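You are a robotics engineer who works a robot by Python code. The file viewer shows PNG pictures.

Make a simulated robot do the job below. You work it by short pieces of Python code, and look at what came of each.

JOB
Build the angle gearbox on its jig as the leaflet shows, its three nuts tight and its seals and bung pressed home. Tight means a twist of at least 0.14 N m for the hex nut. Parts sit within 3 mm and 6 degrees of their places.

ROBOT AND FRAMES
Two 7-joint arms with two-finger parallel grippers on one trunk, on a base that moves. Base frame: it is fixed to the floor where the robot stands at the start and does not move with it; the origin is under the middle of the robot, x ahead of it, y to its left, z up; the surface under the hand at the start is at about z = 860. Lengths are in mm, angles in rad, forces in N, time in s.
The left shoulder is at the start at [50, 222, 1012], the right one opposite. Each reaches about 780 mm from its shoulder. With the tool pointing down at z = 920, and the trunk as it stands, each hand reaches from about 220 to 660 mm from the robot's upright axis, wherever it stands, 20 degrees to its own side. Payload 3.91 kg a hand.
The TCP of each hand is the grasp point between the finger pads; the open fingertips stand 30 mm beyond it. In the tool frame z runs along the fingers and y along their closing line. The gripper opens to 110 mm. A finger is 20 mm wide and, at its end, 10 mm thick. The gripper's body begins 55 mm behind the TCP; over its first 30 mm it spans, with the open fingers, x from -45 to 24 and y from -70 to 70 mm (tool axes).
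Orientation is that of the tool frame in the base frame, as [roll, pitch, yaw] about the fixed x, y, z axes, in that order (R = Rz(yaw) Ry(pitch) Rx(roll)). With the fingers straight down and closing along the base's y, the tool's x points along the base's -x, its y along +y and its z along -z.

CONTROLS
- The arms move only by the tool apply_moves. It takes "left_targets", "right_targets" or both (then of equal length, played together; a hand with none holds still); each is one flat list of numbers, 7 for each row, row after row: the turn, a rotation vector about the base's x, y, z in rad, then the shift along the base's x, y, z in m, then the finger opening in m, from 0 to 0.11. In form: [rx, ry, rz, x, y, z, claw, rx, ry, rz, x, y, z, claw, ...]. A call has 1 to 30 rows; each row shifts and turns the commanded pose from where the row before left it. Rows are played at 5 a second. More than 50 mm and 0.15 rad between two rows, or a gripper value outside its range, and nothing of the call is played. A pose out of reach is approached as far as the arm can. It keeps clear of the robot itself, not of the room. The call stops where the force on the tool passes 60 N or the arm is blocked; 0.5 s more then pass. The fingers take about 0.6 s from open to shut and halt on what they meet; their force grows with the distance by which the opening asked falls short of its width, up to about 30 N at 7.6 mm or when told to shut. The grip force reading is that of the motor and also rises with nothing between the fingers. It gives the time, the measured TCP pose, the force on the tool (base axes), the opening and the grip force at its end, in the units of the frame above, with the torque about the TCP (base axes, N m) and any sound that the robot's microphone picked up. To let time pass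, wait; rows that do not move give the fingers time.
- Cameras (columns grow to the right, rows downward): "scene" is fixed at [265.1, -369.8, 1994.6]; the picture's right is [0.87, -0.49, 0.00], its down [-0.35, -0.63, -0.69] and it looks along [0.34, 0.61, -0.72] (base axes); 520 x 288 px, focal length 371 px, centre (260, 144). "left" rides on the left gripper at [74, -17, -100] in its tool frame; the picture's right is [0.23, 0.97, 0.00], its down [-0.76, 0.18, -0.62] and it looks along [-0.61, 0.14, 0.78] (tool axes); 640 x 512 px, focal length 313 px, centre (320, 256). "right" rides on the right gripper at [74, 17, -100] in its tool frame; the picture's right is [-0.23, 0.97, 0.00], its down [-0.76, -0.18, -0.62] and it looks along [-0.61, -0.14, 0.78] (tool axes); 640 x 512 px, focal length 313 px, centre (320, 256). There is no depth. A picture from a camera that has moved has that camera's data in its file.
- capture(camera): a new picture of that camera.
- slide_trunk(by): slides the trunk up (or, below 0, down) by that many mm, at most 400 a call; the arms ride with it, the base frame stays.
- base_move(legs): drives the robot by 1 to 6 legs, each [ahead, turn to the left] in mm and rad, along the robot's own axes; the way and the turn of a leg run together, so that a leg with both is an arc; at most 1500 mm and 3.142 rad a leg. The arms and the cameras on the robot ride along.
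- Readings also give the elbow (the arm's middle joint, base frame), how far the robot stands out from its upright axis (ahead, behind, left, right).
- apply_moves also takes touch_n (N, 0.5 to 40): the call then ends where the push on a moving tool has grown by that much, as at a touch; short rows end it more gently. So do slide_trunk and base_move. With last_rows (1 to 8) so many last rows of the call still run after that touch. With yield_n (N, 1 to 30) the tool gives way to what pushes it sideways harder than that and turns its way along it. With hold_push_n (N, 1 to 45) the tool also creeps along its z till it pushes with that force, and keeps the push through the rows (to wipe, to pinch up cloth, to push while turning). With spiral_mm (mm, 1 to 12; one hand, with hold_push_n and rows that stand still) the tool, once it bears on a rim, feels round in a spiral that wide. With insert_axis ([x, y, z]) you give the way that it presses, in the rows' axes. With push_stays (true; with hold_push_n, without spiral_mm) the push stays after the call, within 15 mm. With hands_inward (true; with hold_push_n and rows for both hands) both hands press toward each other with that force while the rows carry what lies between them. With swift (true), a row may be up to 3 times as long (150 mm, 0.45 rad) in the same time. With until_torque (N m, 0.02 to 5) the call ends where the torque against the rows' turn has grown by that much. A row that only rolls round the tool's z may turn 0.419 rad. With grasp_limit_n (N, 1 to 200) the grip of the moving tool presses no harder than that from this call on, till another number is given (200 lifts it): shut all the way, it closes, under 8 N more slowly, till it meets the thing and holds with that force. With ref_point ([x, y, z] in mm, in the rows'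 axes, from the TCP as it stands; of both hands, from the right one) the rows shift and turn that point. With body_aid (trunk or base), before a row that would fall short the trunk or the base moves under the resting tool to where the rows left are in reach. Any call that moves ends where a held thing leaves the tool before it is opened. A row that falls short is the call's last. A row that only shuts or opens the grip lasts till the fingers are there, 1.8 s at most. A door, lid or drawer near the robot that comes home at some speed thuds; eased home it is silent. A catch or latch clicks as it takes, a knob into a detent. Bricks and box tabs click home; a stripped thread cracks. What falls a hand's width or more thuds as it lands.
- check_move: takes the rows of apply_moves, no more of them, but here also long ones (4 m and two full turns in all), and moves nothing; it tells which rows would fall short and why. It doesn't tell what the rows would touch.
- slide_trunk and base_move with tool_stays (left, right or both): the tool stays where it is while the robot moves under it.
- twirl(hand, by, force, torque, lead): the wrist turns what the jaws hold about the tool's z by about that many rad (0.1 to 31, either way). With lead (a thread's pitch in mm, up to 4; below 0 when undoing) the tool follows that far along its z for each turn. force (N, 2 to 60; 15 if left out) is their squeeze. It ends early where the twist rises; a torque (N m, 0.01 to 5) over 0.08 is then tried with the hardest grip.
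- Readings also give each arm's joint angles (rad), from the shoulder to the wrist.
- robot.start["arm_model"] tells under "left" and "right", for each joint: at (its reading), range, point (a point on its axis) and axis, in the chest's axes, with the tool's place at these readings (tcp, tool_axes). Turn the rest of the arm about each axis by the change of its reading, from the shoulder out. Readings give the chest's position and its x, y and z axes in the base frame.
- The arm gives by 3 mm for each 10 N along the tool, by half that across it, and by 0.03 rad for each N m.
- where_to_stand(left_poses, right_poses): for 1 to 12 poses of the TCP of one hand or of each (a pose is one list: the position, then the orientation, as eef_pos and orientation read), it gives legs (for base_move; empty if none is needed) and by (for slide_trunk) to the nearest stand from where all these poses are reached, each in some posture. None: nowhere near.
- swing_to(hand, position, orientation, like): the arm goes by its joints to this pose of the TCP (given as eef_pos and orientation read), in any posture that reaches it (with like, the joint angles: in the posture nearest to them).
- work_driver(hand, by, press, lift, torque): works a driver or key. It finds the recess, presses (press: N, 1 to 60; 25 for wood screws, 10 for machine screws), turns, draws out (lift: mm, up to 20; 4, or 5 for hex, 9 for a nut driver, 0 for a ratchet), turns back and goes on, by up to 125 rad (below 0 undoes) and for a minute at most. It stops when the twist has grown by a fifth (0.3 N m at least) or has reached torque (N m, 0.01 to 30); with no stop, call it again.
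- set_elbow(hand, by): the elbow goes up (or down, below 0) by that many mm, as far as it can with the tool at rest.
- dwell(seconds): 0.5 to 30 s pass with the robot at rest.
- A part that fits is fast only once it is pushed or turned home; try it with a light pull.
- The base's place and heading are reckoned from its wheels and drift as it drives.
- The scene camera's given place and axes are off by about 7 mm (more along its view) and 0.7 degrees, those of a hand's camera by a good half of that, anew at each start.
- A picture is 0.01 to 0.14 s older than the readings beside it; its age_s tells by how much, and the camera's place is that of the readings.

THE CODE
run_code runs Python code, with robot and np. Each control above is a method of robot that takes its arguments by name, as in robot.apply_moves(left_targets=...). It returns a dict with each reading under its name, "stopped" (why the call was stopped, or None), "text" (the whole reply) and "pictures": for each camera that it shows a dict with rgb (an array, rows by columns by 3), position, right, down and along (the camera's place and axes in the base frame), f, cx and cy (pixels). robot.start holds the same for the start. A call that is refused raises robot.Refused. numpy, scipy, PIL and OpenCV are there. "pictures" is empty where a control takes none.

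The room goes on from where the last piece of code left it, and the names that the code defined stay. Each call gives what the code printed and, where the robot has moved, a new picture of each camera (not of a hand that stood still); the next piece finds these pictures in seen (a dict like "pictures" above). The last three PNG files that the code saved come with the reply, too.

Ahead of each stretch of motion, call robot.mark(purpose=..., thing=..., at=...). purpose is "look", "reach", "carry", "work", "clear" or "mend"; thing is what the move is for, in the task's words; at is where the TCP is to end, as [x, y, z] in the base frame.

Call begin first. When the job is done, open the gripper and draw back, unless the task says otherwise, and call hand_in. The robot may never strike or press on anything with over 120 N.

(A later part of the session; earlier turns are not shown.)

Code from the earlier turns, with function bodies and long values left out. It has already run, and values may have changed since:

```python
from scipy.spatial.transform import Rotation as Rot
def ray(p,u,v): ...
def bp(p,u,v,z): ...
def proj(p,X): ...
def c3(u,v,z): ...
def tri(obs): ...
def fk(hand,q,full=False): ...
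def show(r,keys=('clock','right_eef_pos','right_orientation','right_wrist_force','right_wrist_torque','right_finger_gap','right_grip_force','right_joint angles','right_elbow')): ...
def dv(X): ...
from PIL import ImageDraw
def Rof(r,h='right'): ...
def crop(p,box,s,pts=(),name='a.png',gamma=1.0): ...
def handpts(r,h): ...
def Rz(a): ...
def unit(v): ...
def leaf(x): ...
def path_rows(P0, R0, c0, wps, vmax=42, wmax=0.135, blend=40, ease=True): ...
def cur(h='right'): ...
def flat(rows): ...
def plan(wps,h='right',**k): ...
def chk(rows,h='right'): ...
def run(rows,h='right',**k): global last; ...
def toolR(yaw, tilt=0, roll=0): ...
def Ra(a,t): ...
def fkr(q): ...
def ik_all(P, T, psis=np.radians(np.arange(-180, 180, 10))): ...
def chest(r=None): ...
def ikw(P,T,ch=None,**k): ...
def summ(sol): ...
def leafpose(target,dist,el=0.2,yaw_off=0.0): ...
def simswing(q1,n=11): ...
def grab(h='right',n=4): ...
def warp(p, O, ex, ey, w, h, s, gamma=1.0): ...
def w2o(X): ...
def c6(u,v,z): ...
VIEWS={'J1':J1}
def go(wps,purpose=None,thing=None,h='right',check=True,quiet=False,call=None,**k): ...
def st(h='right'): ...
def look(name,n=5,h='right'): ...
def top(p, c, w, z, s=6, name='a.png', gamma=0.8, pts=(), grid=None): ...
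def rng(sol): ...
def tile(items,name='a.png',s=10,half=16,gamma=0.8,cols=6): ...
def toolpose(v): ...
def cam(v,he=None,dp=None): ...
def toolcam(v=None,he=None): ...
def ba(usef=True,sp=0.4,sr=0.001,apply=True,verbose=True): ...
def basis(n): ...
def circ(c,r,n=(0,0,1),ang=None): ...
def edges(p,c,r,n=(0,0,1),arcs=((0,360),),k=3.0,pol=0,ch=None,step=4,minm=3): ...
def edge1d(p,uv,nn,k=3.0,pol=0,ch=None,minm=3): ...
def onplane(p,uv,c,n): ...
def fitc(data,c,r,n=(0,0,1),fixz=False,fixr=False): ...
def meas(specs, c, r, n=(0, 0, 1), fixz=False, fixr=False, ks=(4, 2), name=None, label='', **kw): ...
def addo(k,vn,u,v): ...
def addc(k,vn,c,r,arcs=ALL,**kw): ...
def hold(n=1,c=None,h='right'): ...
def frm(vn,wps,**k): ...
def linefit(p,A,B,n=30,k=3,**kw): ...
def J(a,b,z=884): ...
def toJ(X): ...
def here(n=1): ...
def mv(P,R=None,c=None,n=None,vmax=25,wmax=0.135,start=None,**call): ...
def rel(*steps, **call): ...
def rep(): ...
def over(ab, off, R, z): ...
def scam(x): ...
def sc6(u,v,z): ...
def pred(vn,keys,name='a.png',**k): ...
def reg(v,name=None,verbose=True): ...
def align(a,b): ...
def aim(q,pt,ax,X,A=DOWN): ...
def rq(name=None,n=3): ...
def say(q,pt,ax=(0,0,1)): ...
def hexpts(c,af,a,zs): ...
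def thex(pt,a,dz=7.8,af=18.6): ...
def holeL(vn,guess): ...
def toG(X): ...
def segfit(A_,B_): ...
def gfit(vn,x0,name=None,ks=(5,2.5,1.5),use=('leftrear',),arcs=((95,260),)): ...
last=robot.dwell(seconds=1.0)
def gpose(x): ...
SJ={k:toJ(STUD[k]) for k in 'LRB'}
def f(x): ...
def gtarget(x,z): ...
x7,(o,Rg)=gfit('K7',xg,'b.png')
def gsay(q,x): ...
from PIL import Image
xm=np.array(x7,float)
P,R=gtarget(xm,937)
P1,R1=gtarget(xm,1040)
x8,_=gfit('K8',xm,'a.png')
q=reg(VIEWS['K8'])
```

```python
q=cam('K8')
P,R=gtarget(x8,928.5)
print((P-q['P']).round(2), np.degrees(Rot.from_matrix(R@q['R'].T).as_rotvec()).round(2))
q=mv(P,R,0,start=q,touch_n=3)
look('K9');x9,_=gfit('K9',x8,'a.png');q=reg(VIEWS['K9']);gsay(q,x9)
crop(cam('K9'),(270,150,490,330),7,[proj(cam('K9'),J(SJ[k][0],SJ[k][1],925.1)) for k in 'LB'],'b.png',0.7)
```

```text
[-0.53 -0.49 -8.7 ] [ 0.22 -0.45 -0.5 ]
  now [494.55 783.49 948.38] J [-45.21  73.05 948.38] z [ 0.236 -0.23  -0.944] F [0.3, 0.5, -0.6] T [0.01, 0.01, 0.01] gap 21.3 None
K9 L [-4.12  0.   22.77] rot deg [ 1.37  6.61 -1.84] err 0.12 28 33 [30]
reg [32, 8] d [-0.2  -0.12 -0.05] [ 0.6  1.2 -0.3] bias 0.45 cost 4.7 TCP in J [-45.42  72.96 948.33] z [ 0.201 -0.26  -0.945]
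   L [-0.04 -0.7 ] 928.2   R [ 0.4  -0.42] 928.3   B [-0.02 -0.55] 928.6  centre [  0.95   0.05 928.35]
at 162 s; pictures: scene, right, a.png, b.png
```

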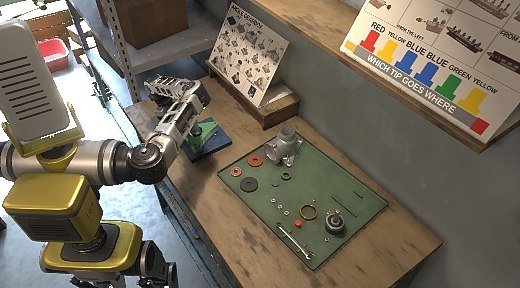

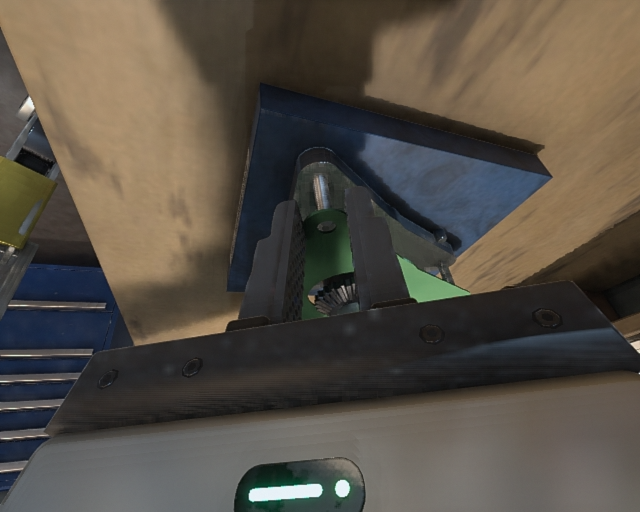

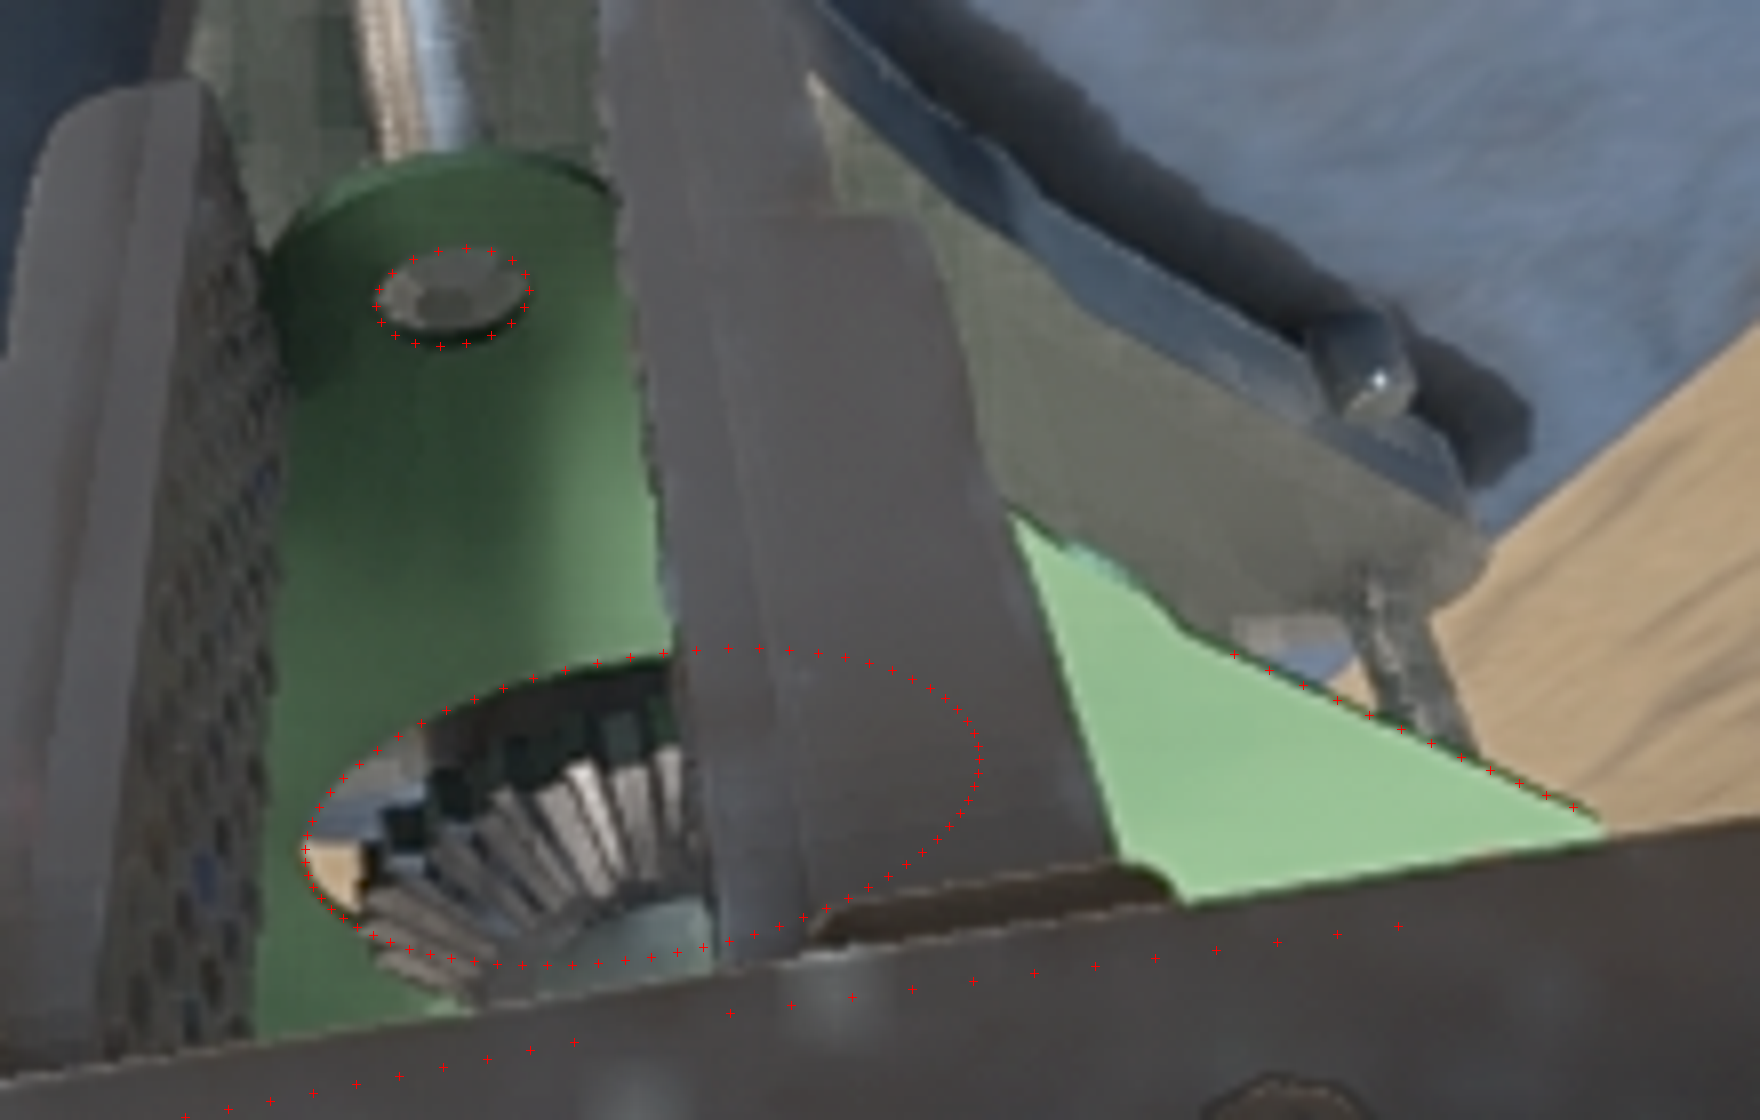

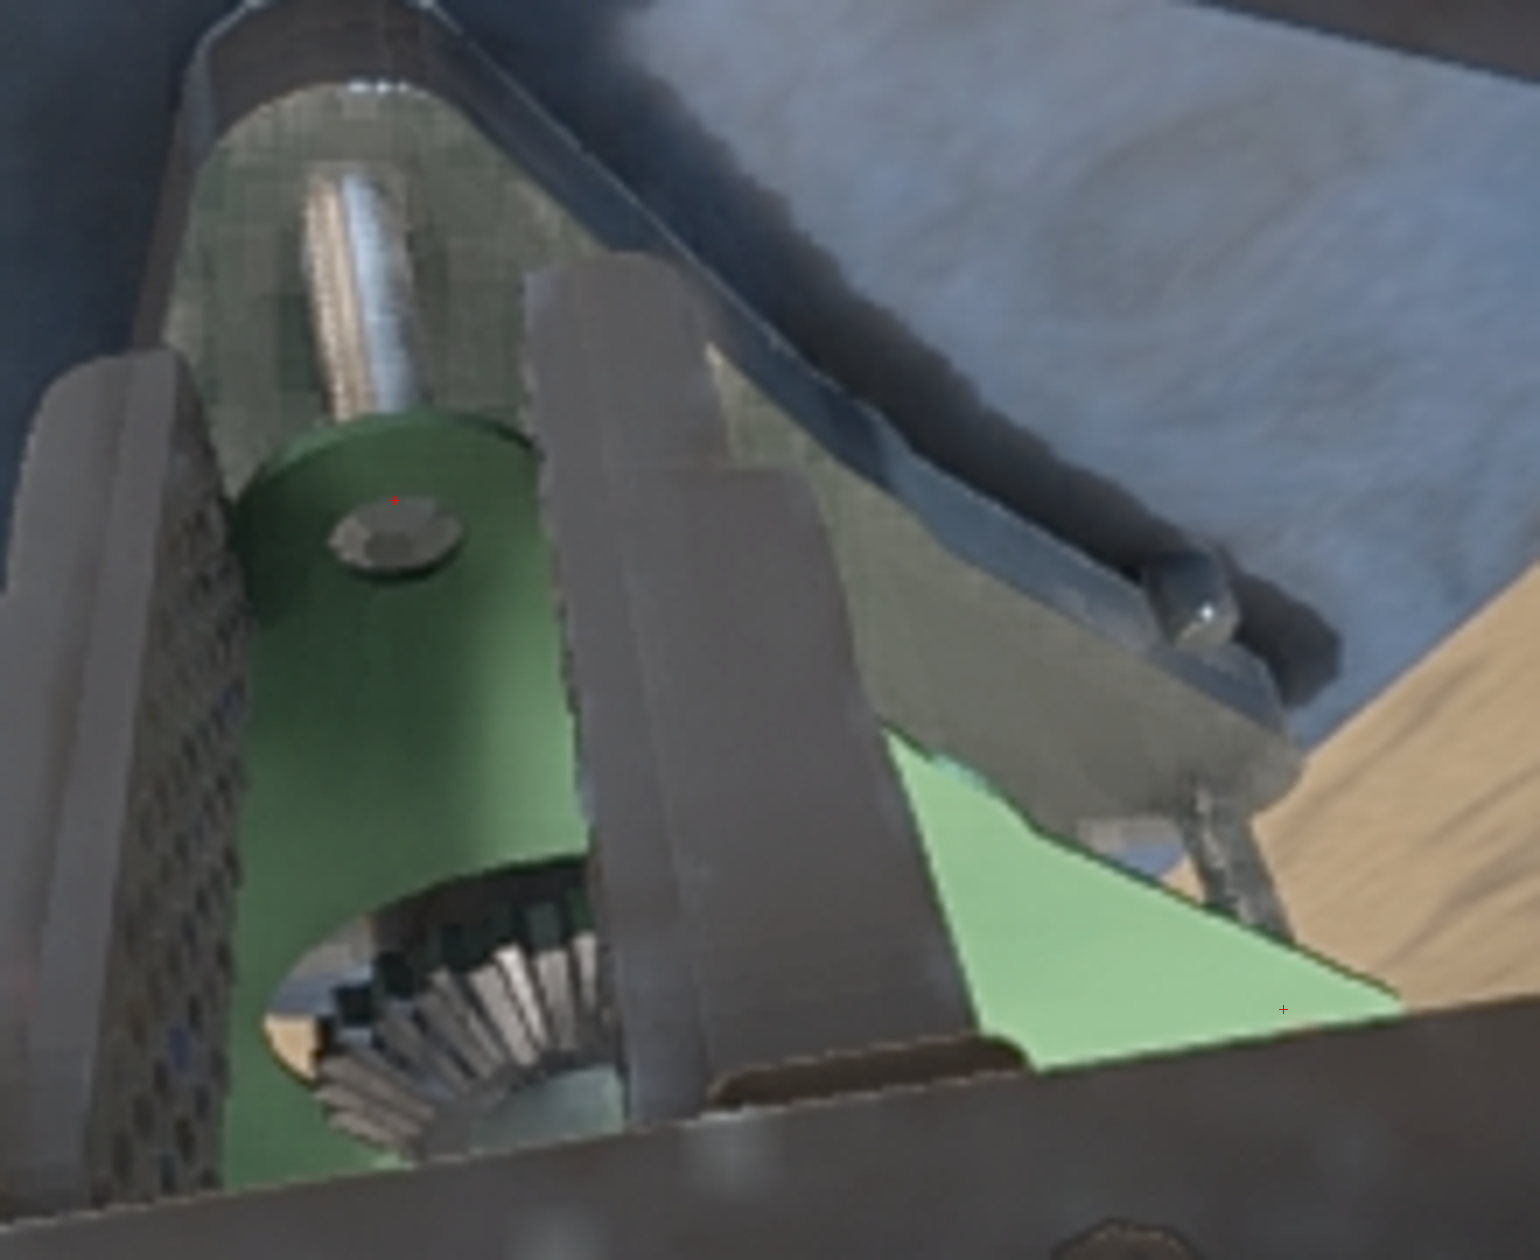

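```python
q=rel((-0.1,0.4,-5),(0,0,-6),(0,0,-6),(0,0,-6),touch_n=3)
print(last['stopped'])
look('K10');x10,_=gfit('K10',x9,None);q=reg(VIEWS['K10']);gsay(q,x10)
crop(cam('K10'),(220,130,500,330),6,[],'b.png',0.7)
```

```text
now [492.96 784.   925.85] J [-46.71  73.77 925.85] z [ 0.235 -0.229 -0.945] F [0.3, -0.2, 0.3] T [-0.01, 0.0, -0.02] gap 21.3 gf 13.1 None
None
K10 L [-4.01  0.18 22.76] rot deg [ 1.04  6.58 -1.89] err 0.11 23 35 [30]
reg [32, 3] d [ 0.13 -0.11  0.18] [ 0.4 -0.1 -0.3] bias 0.29 cost 0.8 TCP in J [-46.6   73.64 926.03] z [ 0.201 -0.259 -0.945]
   L [-1.14  0.16] 905.8   R [-0.5   0.45] 905.6   B [-1.02  0.5 ] 906.7  centre [ -0.05   0.98 906.03]
at 163 s; pictures: scene, right, b.png
```

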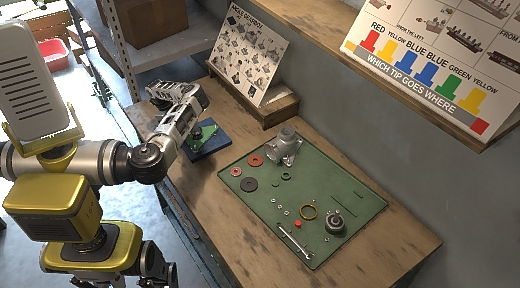

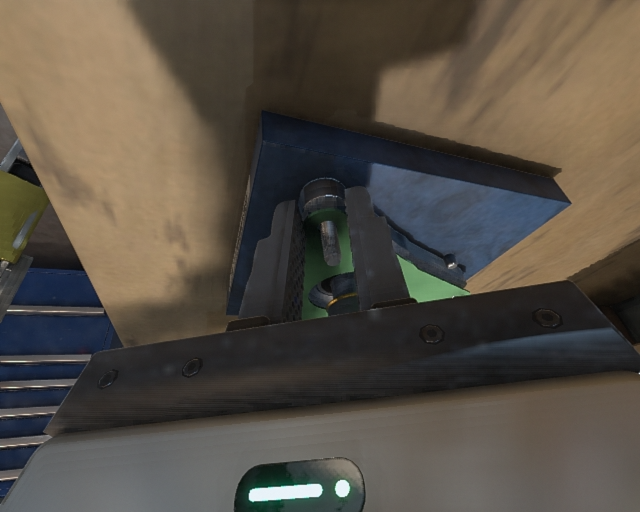

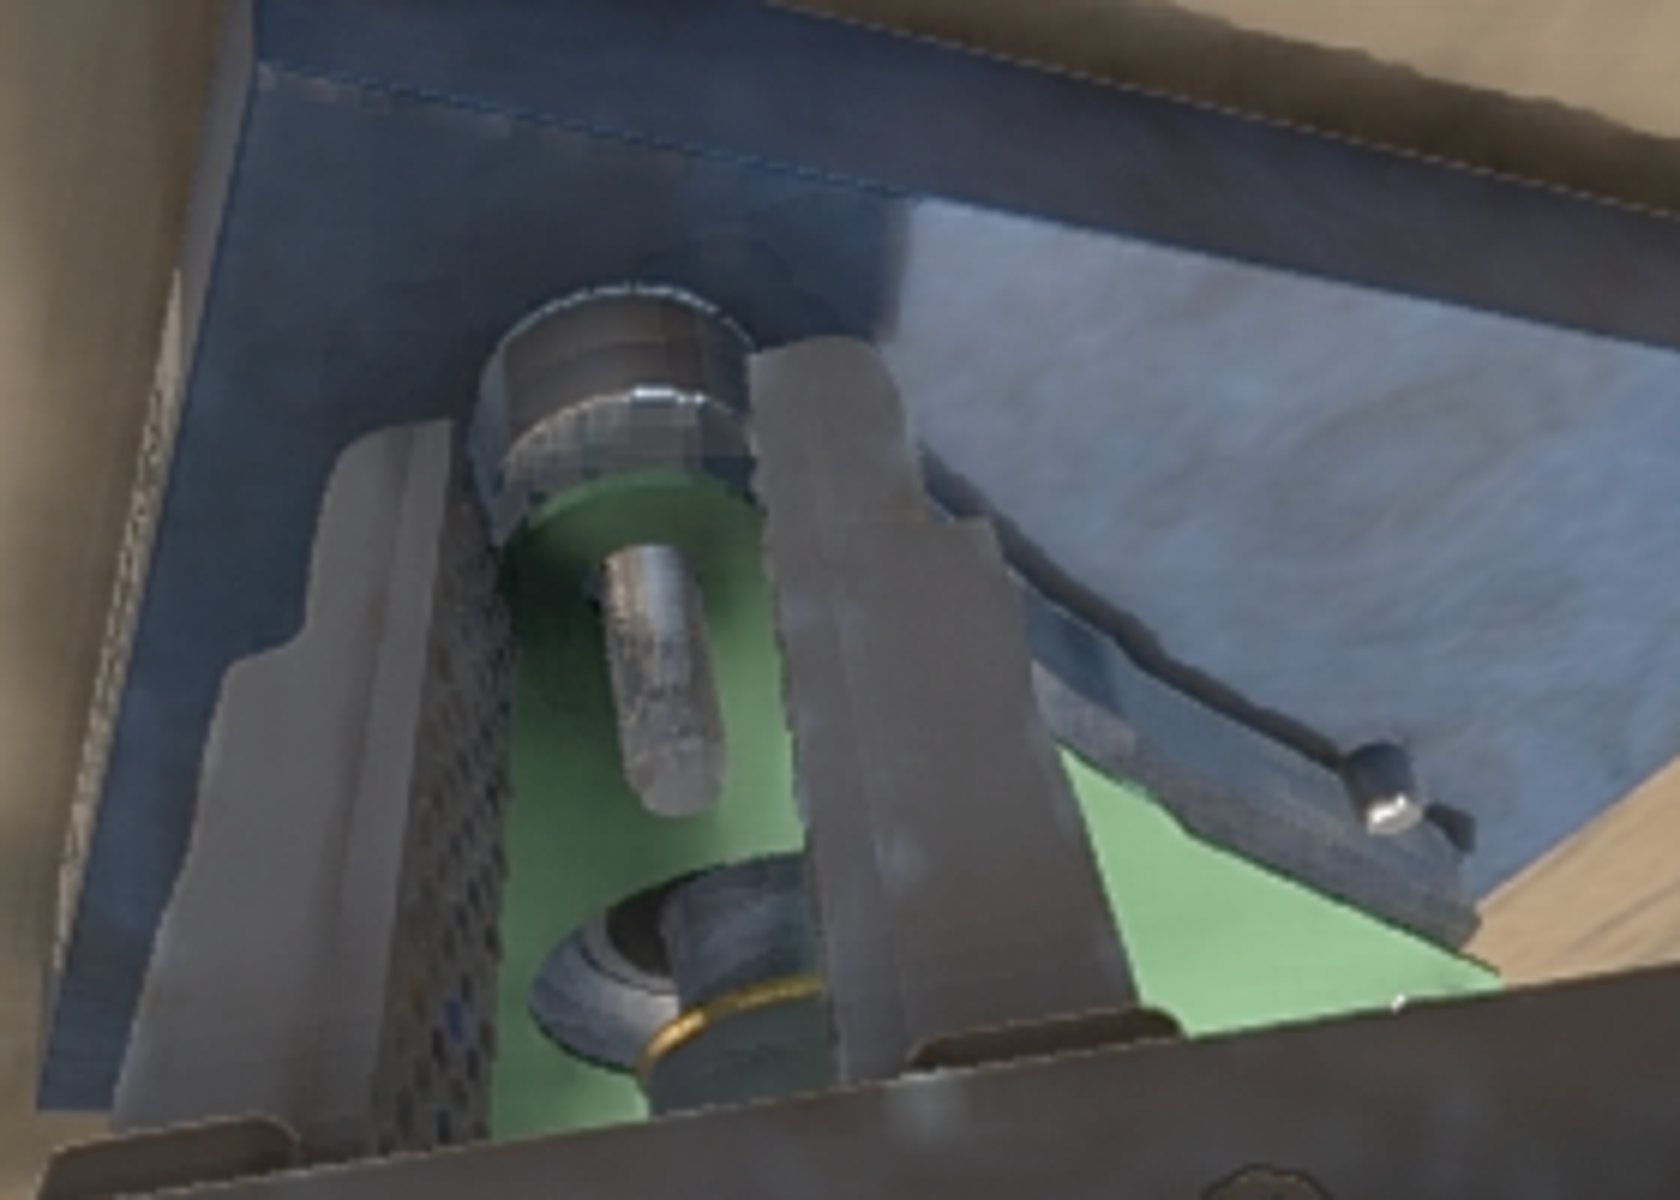

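```python
q=rel((0.8,-0.1,-1.5),(0,0,-1.5),(0,0,-1.5),touch_n=2.5)
robot.mark(purpose='clear',thing='gasket',at=[float(x) for x in q['P']])
q=rel((0,0,0,36),(0,0,0,36),grasp_limit_n=200)
look('K11')
crop(cam('K11'),(220,130,500,330),6,[],'b.png',0.7)
```

```text
now [493.2  783.8  925.74] J [-46.5   73.54 925.74] z [ 0.234 -0.229 -0.945] F [-0.4, -1.1, 0.3] T [0.01, 0.02, 0.03] gap 21.3 gf 13.0 stopped in row 3 (right hand): the force on the tool changed by as much as was asked; the commanded pose now lies on the row's line, as far along as the tool got
  now [494.6  783.32 926.07] J [-45.18  72.87 926.07] z [ 0.236 -0.23  -0.944] F [0.6, 0.5, -0.7] T [0.0, 0.0, 0.0] gap 36.4 gf 0.1 None
at 165 s; pictures: scene, right, b.png
```

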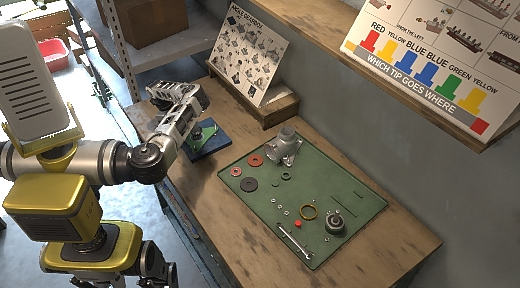

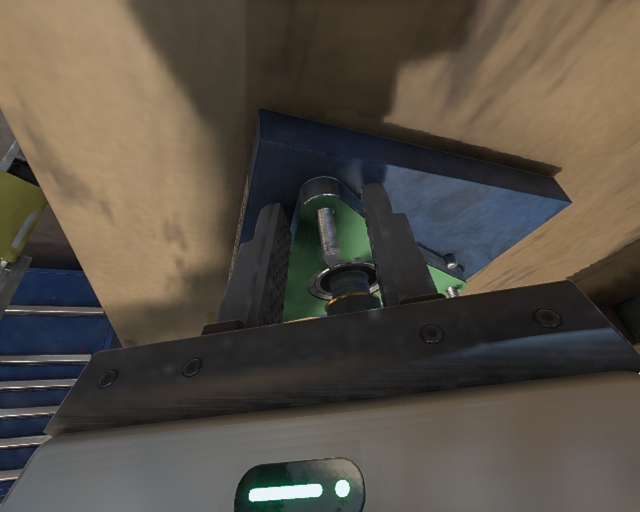

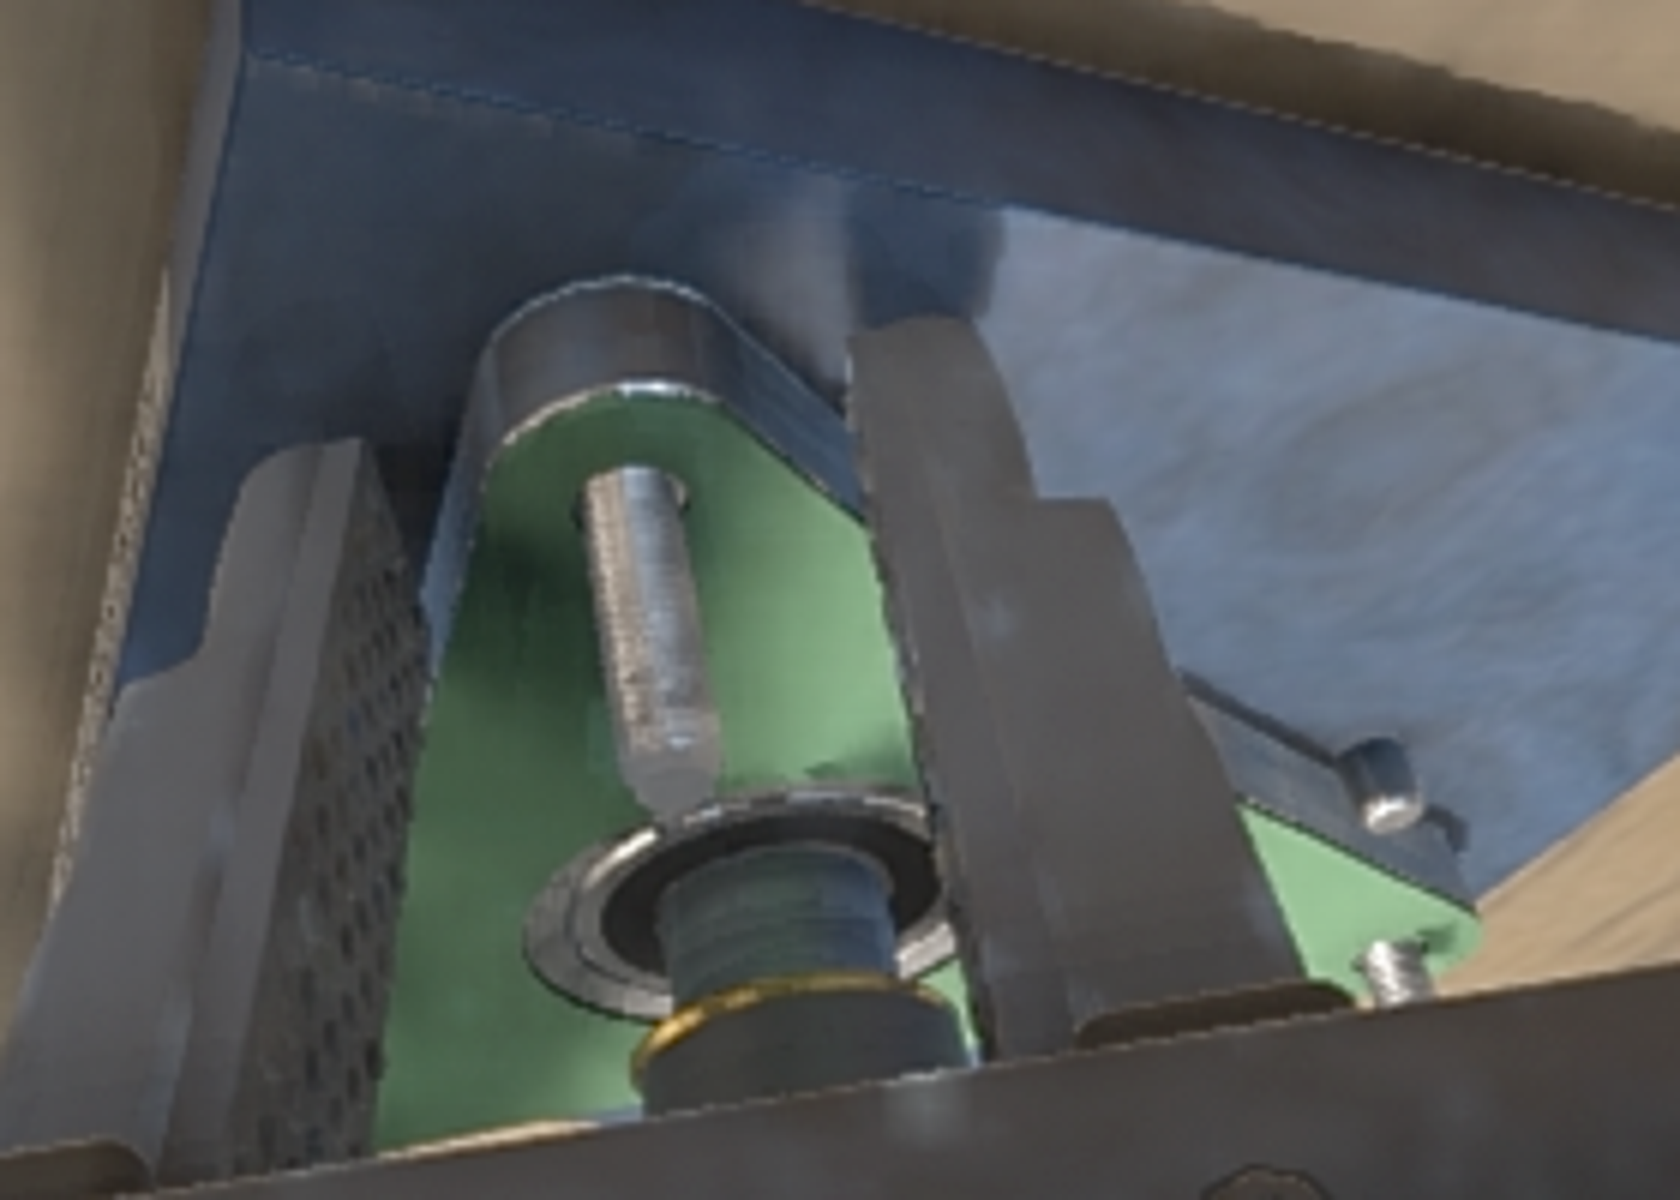

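```python
ims=[]
for v in ['S1','S2','T1','V1','M1','M2','M4','G1','G2','V2']:
    p=cam(v)
    pts=proj(p,np.array([[851.8+dx,505.1+dy,z] for dx in(-85,95) for dy in (-80,80) for z in (863,990)]))
    lo=np.maximum(pts.min(0),0);hi=np.minimum(pts.max(0),[640,512])
    print(v,p['position'].round(0),lo.round(),hi.round())
    if (hi-lo).min()<20: continue
    box=(int(lo[0]),int(lo[1]),int(hi[0]),int(hi[1]));s=600/max(hi-lo)
    im=Image.fromarray((255*(p['rgb']/255.)**0.7).astype(np.uint8)).crop(box).resize((int((box[2]-box[0])*s),int((box[3]-box[1])*s)),Image.BICUBIC)
    ImageDraw.Draw(im).text((5,5),v,fill='yellow');ims.append(im)
out=Image.new('RGB',(1800,600*((len(ims)+2)//3)))
for i,im in enumerate(ims): out.paste(im,(600*(i%3),600*(i//3)))
out.save('a.png')
```

```text
S1 [ 707.  389. 1187.] [351.  84.] [640. 322.]
S2 [ 710.  391. 1128.] [356.  91.] [640. 377.]
T1 [ 572.  436. 1195.] [302. 212.] [478. 389.]
V1 [ 671.  323. 1077.] [421. 165.] [640. 465.]
M1 [597. 372. 961.] [358.  91.] [640. 351.]
M2 [597. 372. 917.] [364. 157.] [640. 442.]
M4 [585. 383. 983.] [344.  75.] [640. 311.]
G1 [591. 395. 957.] [241. 164.] [510. 382.]
G2 [590. 398. 921.] [241. 209.] [518. 454.]
V2 [ 670.  325. 1038.] [429. 194.] [640. 512.]
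at 165 s; pictures: none, as the robot has not moved
```

View a.png

```text
The path a.png is not an absolute path, it should start with `/`. Maybe you meant /a.png?
```

```python
out.resize((1500,2000)).save('h.png')
import os;print(os.getcwd(),os.listdir('.'))
```

```text
/workdir/runs/start0 ['now.json', '.link', '.new', 'a.png', '.mark', 'c.png', 'h.png', '.shown', 'printed.txt', 'pics', 'b.png']
at 165 s; pictures: h.png
```

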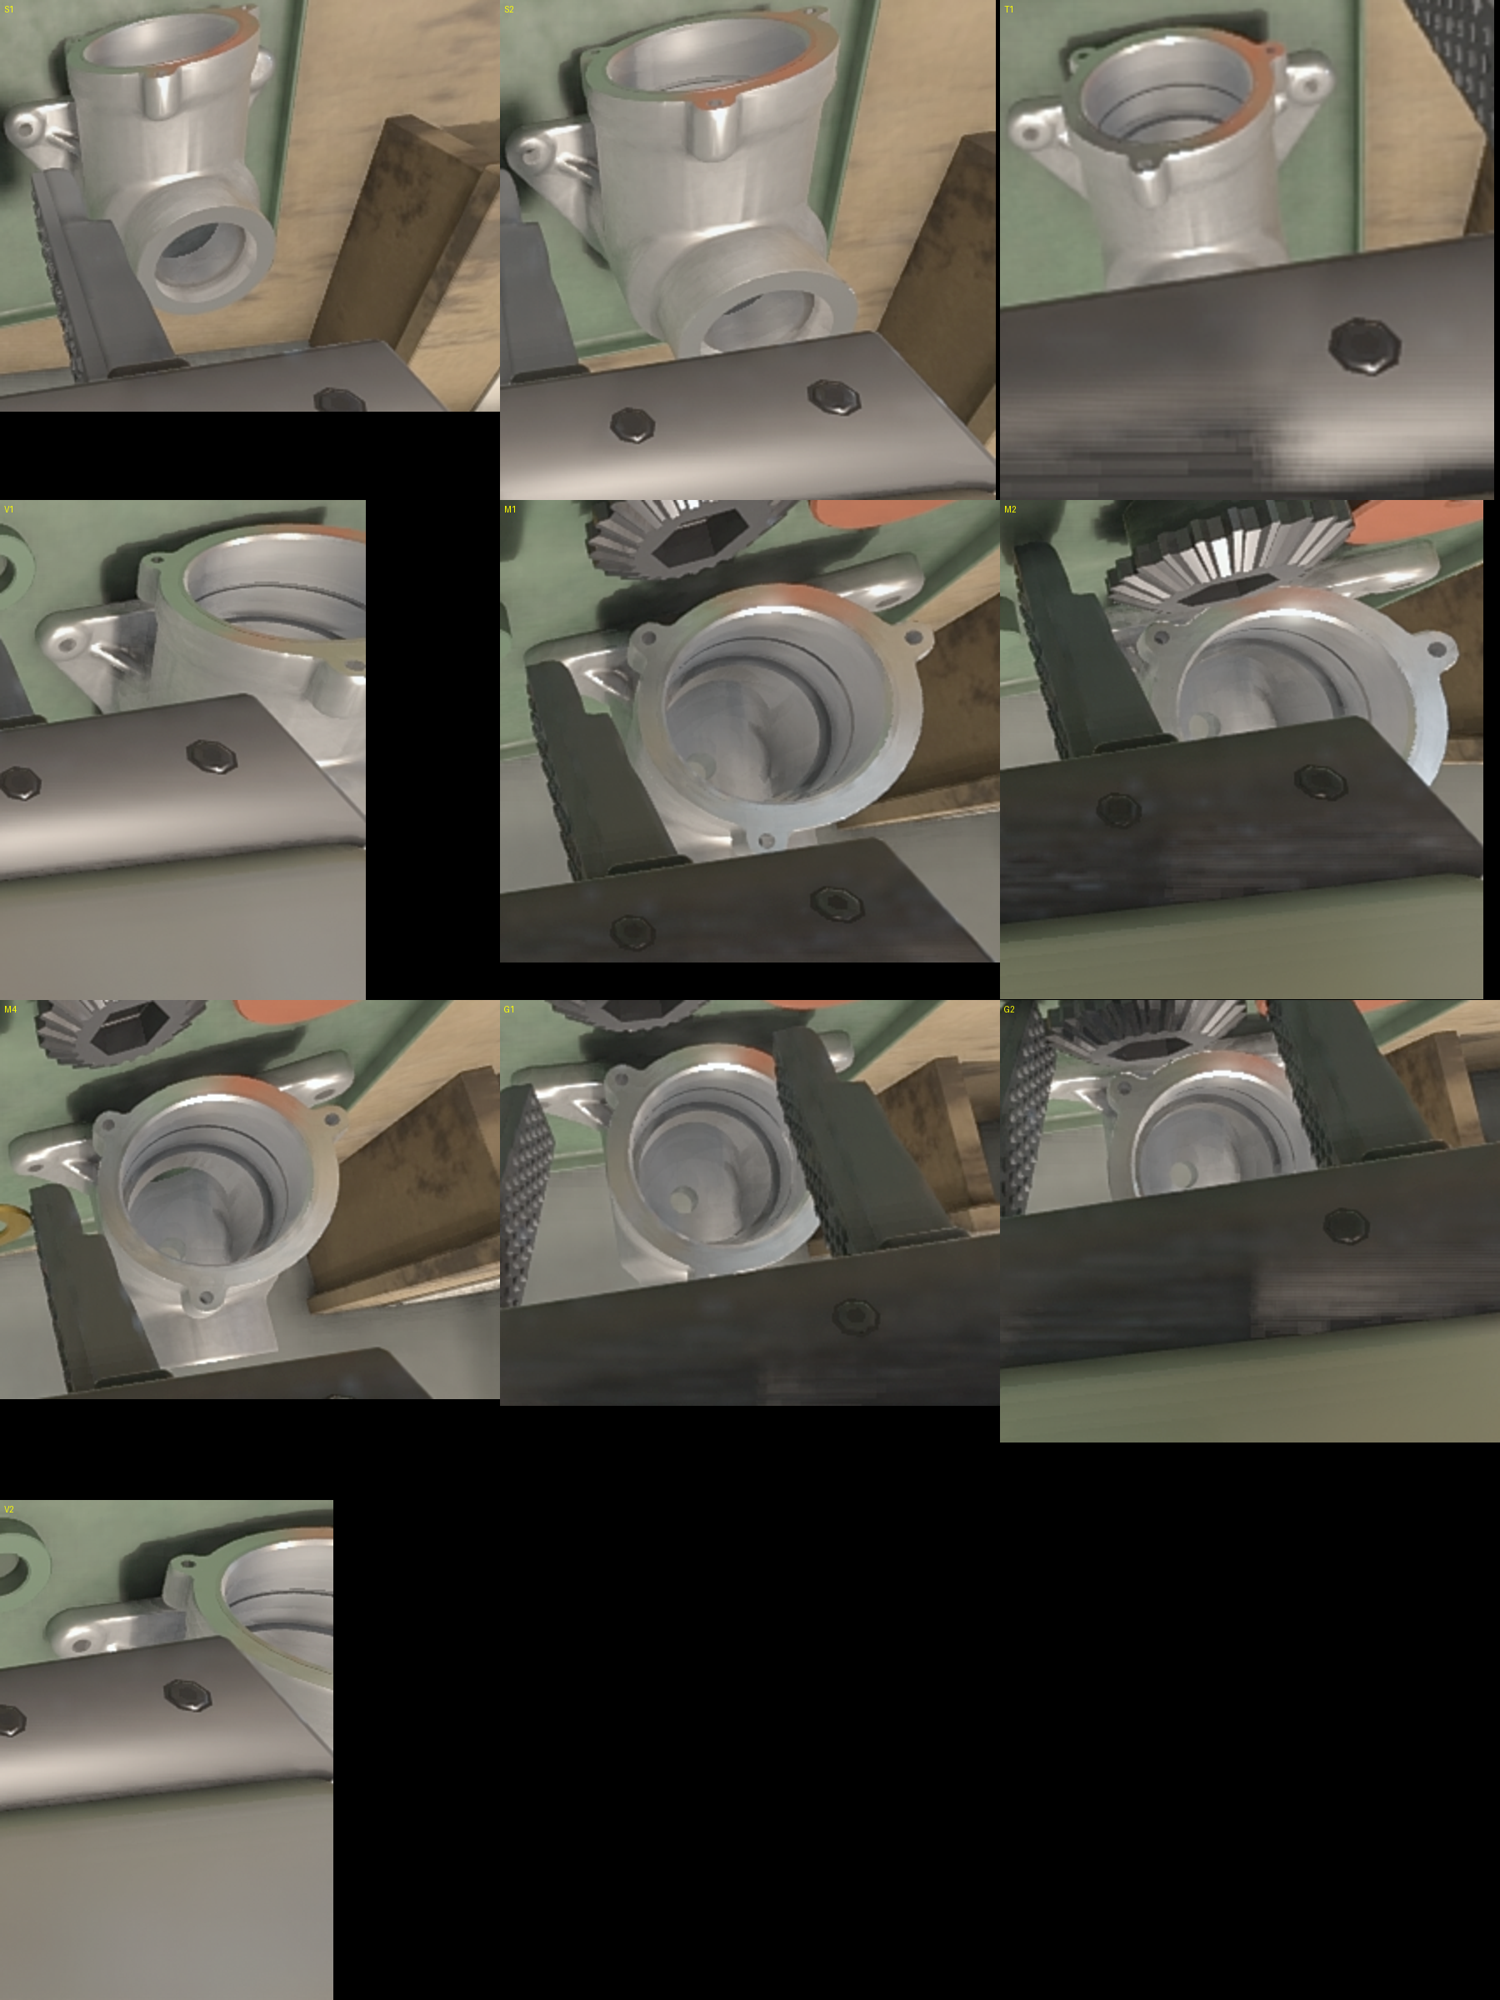

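```python
def showc(vs,circs,name='a.png',pad=15,S=750,extra=(),gamma=0.75):
    ims=[]
    for v in vs:
        p=cam(v) if isinstance(v,str) else v
        qs=[proj(p,circ(*c)) for c in circs]+([proj(p,np.array(extra))] if len(extra) else []);al=np.vstack(qs);lo=al.min(0)-pad;hi=al.max(0)+pad;box=(int(lo[0]),int(lo[1]),int(hi[0]),int(hi[1]));s=min(16,S/max(hi-lo))
        im=Image.fromarray((255*(p['rgb']/255.)**gamma).astype(np.uint8)).crop(box).resize((int((box[2]-box[0])*s),int((box[3]-box[1])*s)),Image.BICUBIC);d=ImageDraw.Draw(im)
        for i,w in enumerate(qs):
            for a in w: x=(a[0]-box[0])*s;y=(a[1]-box[1])*s;d.ellipse([x-1,y-1,x+1,y+1],fill=['red','cyan','yellow','magenta','lime','blue'][i%6])
        d.text((4,4),f'{v if isinstance(v,str) else ""} {box} s={s:.2f}',fill='yellow');ims.append(im)
    cols=min(len(ims),max(1,int(1900//S)));W=max(i.width for i in ims);H=max(i.height for i in ims)
    out=Image.new('RGB',(W*cols,H*((len(ims)+cols-1)//cols)))
    for k,i in enumerate(ims): out.paste(i,(W*(k%cols),H*(k//cols)))
    out.save(name)
showc(['S1','S2'],[([851.8,505.1,985],29),([851.8,505.1,985],20)],S=900)
```

```text
at 165 s; pictures: a.png
```

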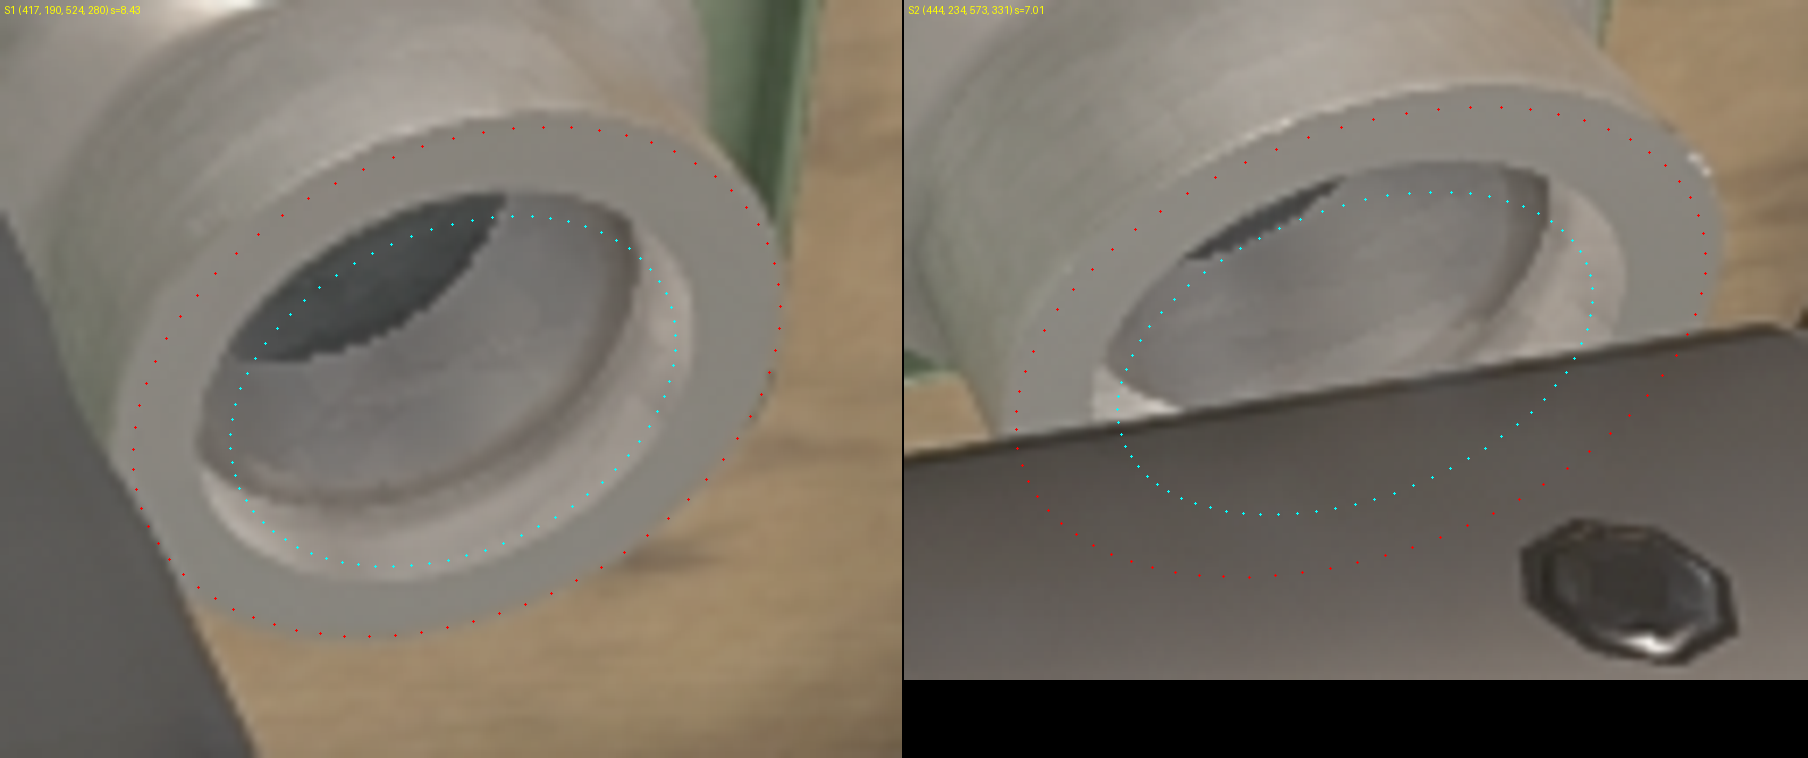

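```python
cN,rN=meas([('S1',((0,360),)),('S2',((110,260),))],np.array([851.6,505.1,984.3]),22,ks=(3,1.5),label='neck bore',name='a.png',minm=1.5)
cO,rO=meas([('S1',((-40,100),(160,230))),('S2',((90,230),))],cN,30,ks=(2,1.5),label='neck out',name='b.png',minm=1.5)
hd=np.array([np.cos(0.232),np.sin(0.232),0])
showc(['T1','M1','M4','G1','S2','V1'],[(np.array([851.8,505.1,917])-hd*80,38,hd),(np.array([851.8,505.1,917])-hd*80,31,hd)],'c.png',S=620)
```

```text
neck bore c [851.89 504.69 984.32] dia 44.65 err 0.12 n 116
neck out c [851.59 505.21 984.38] dia 60.64 err 0.29 n 85
at 165 s; pictures: a.png, b.png, c.png
```

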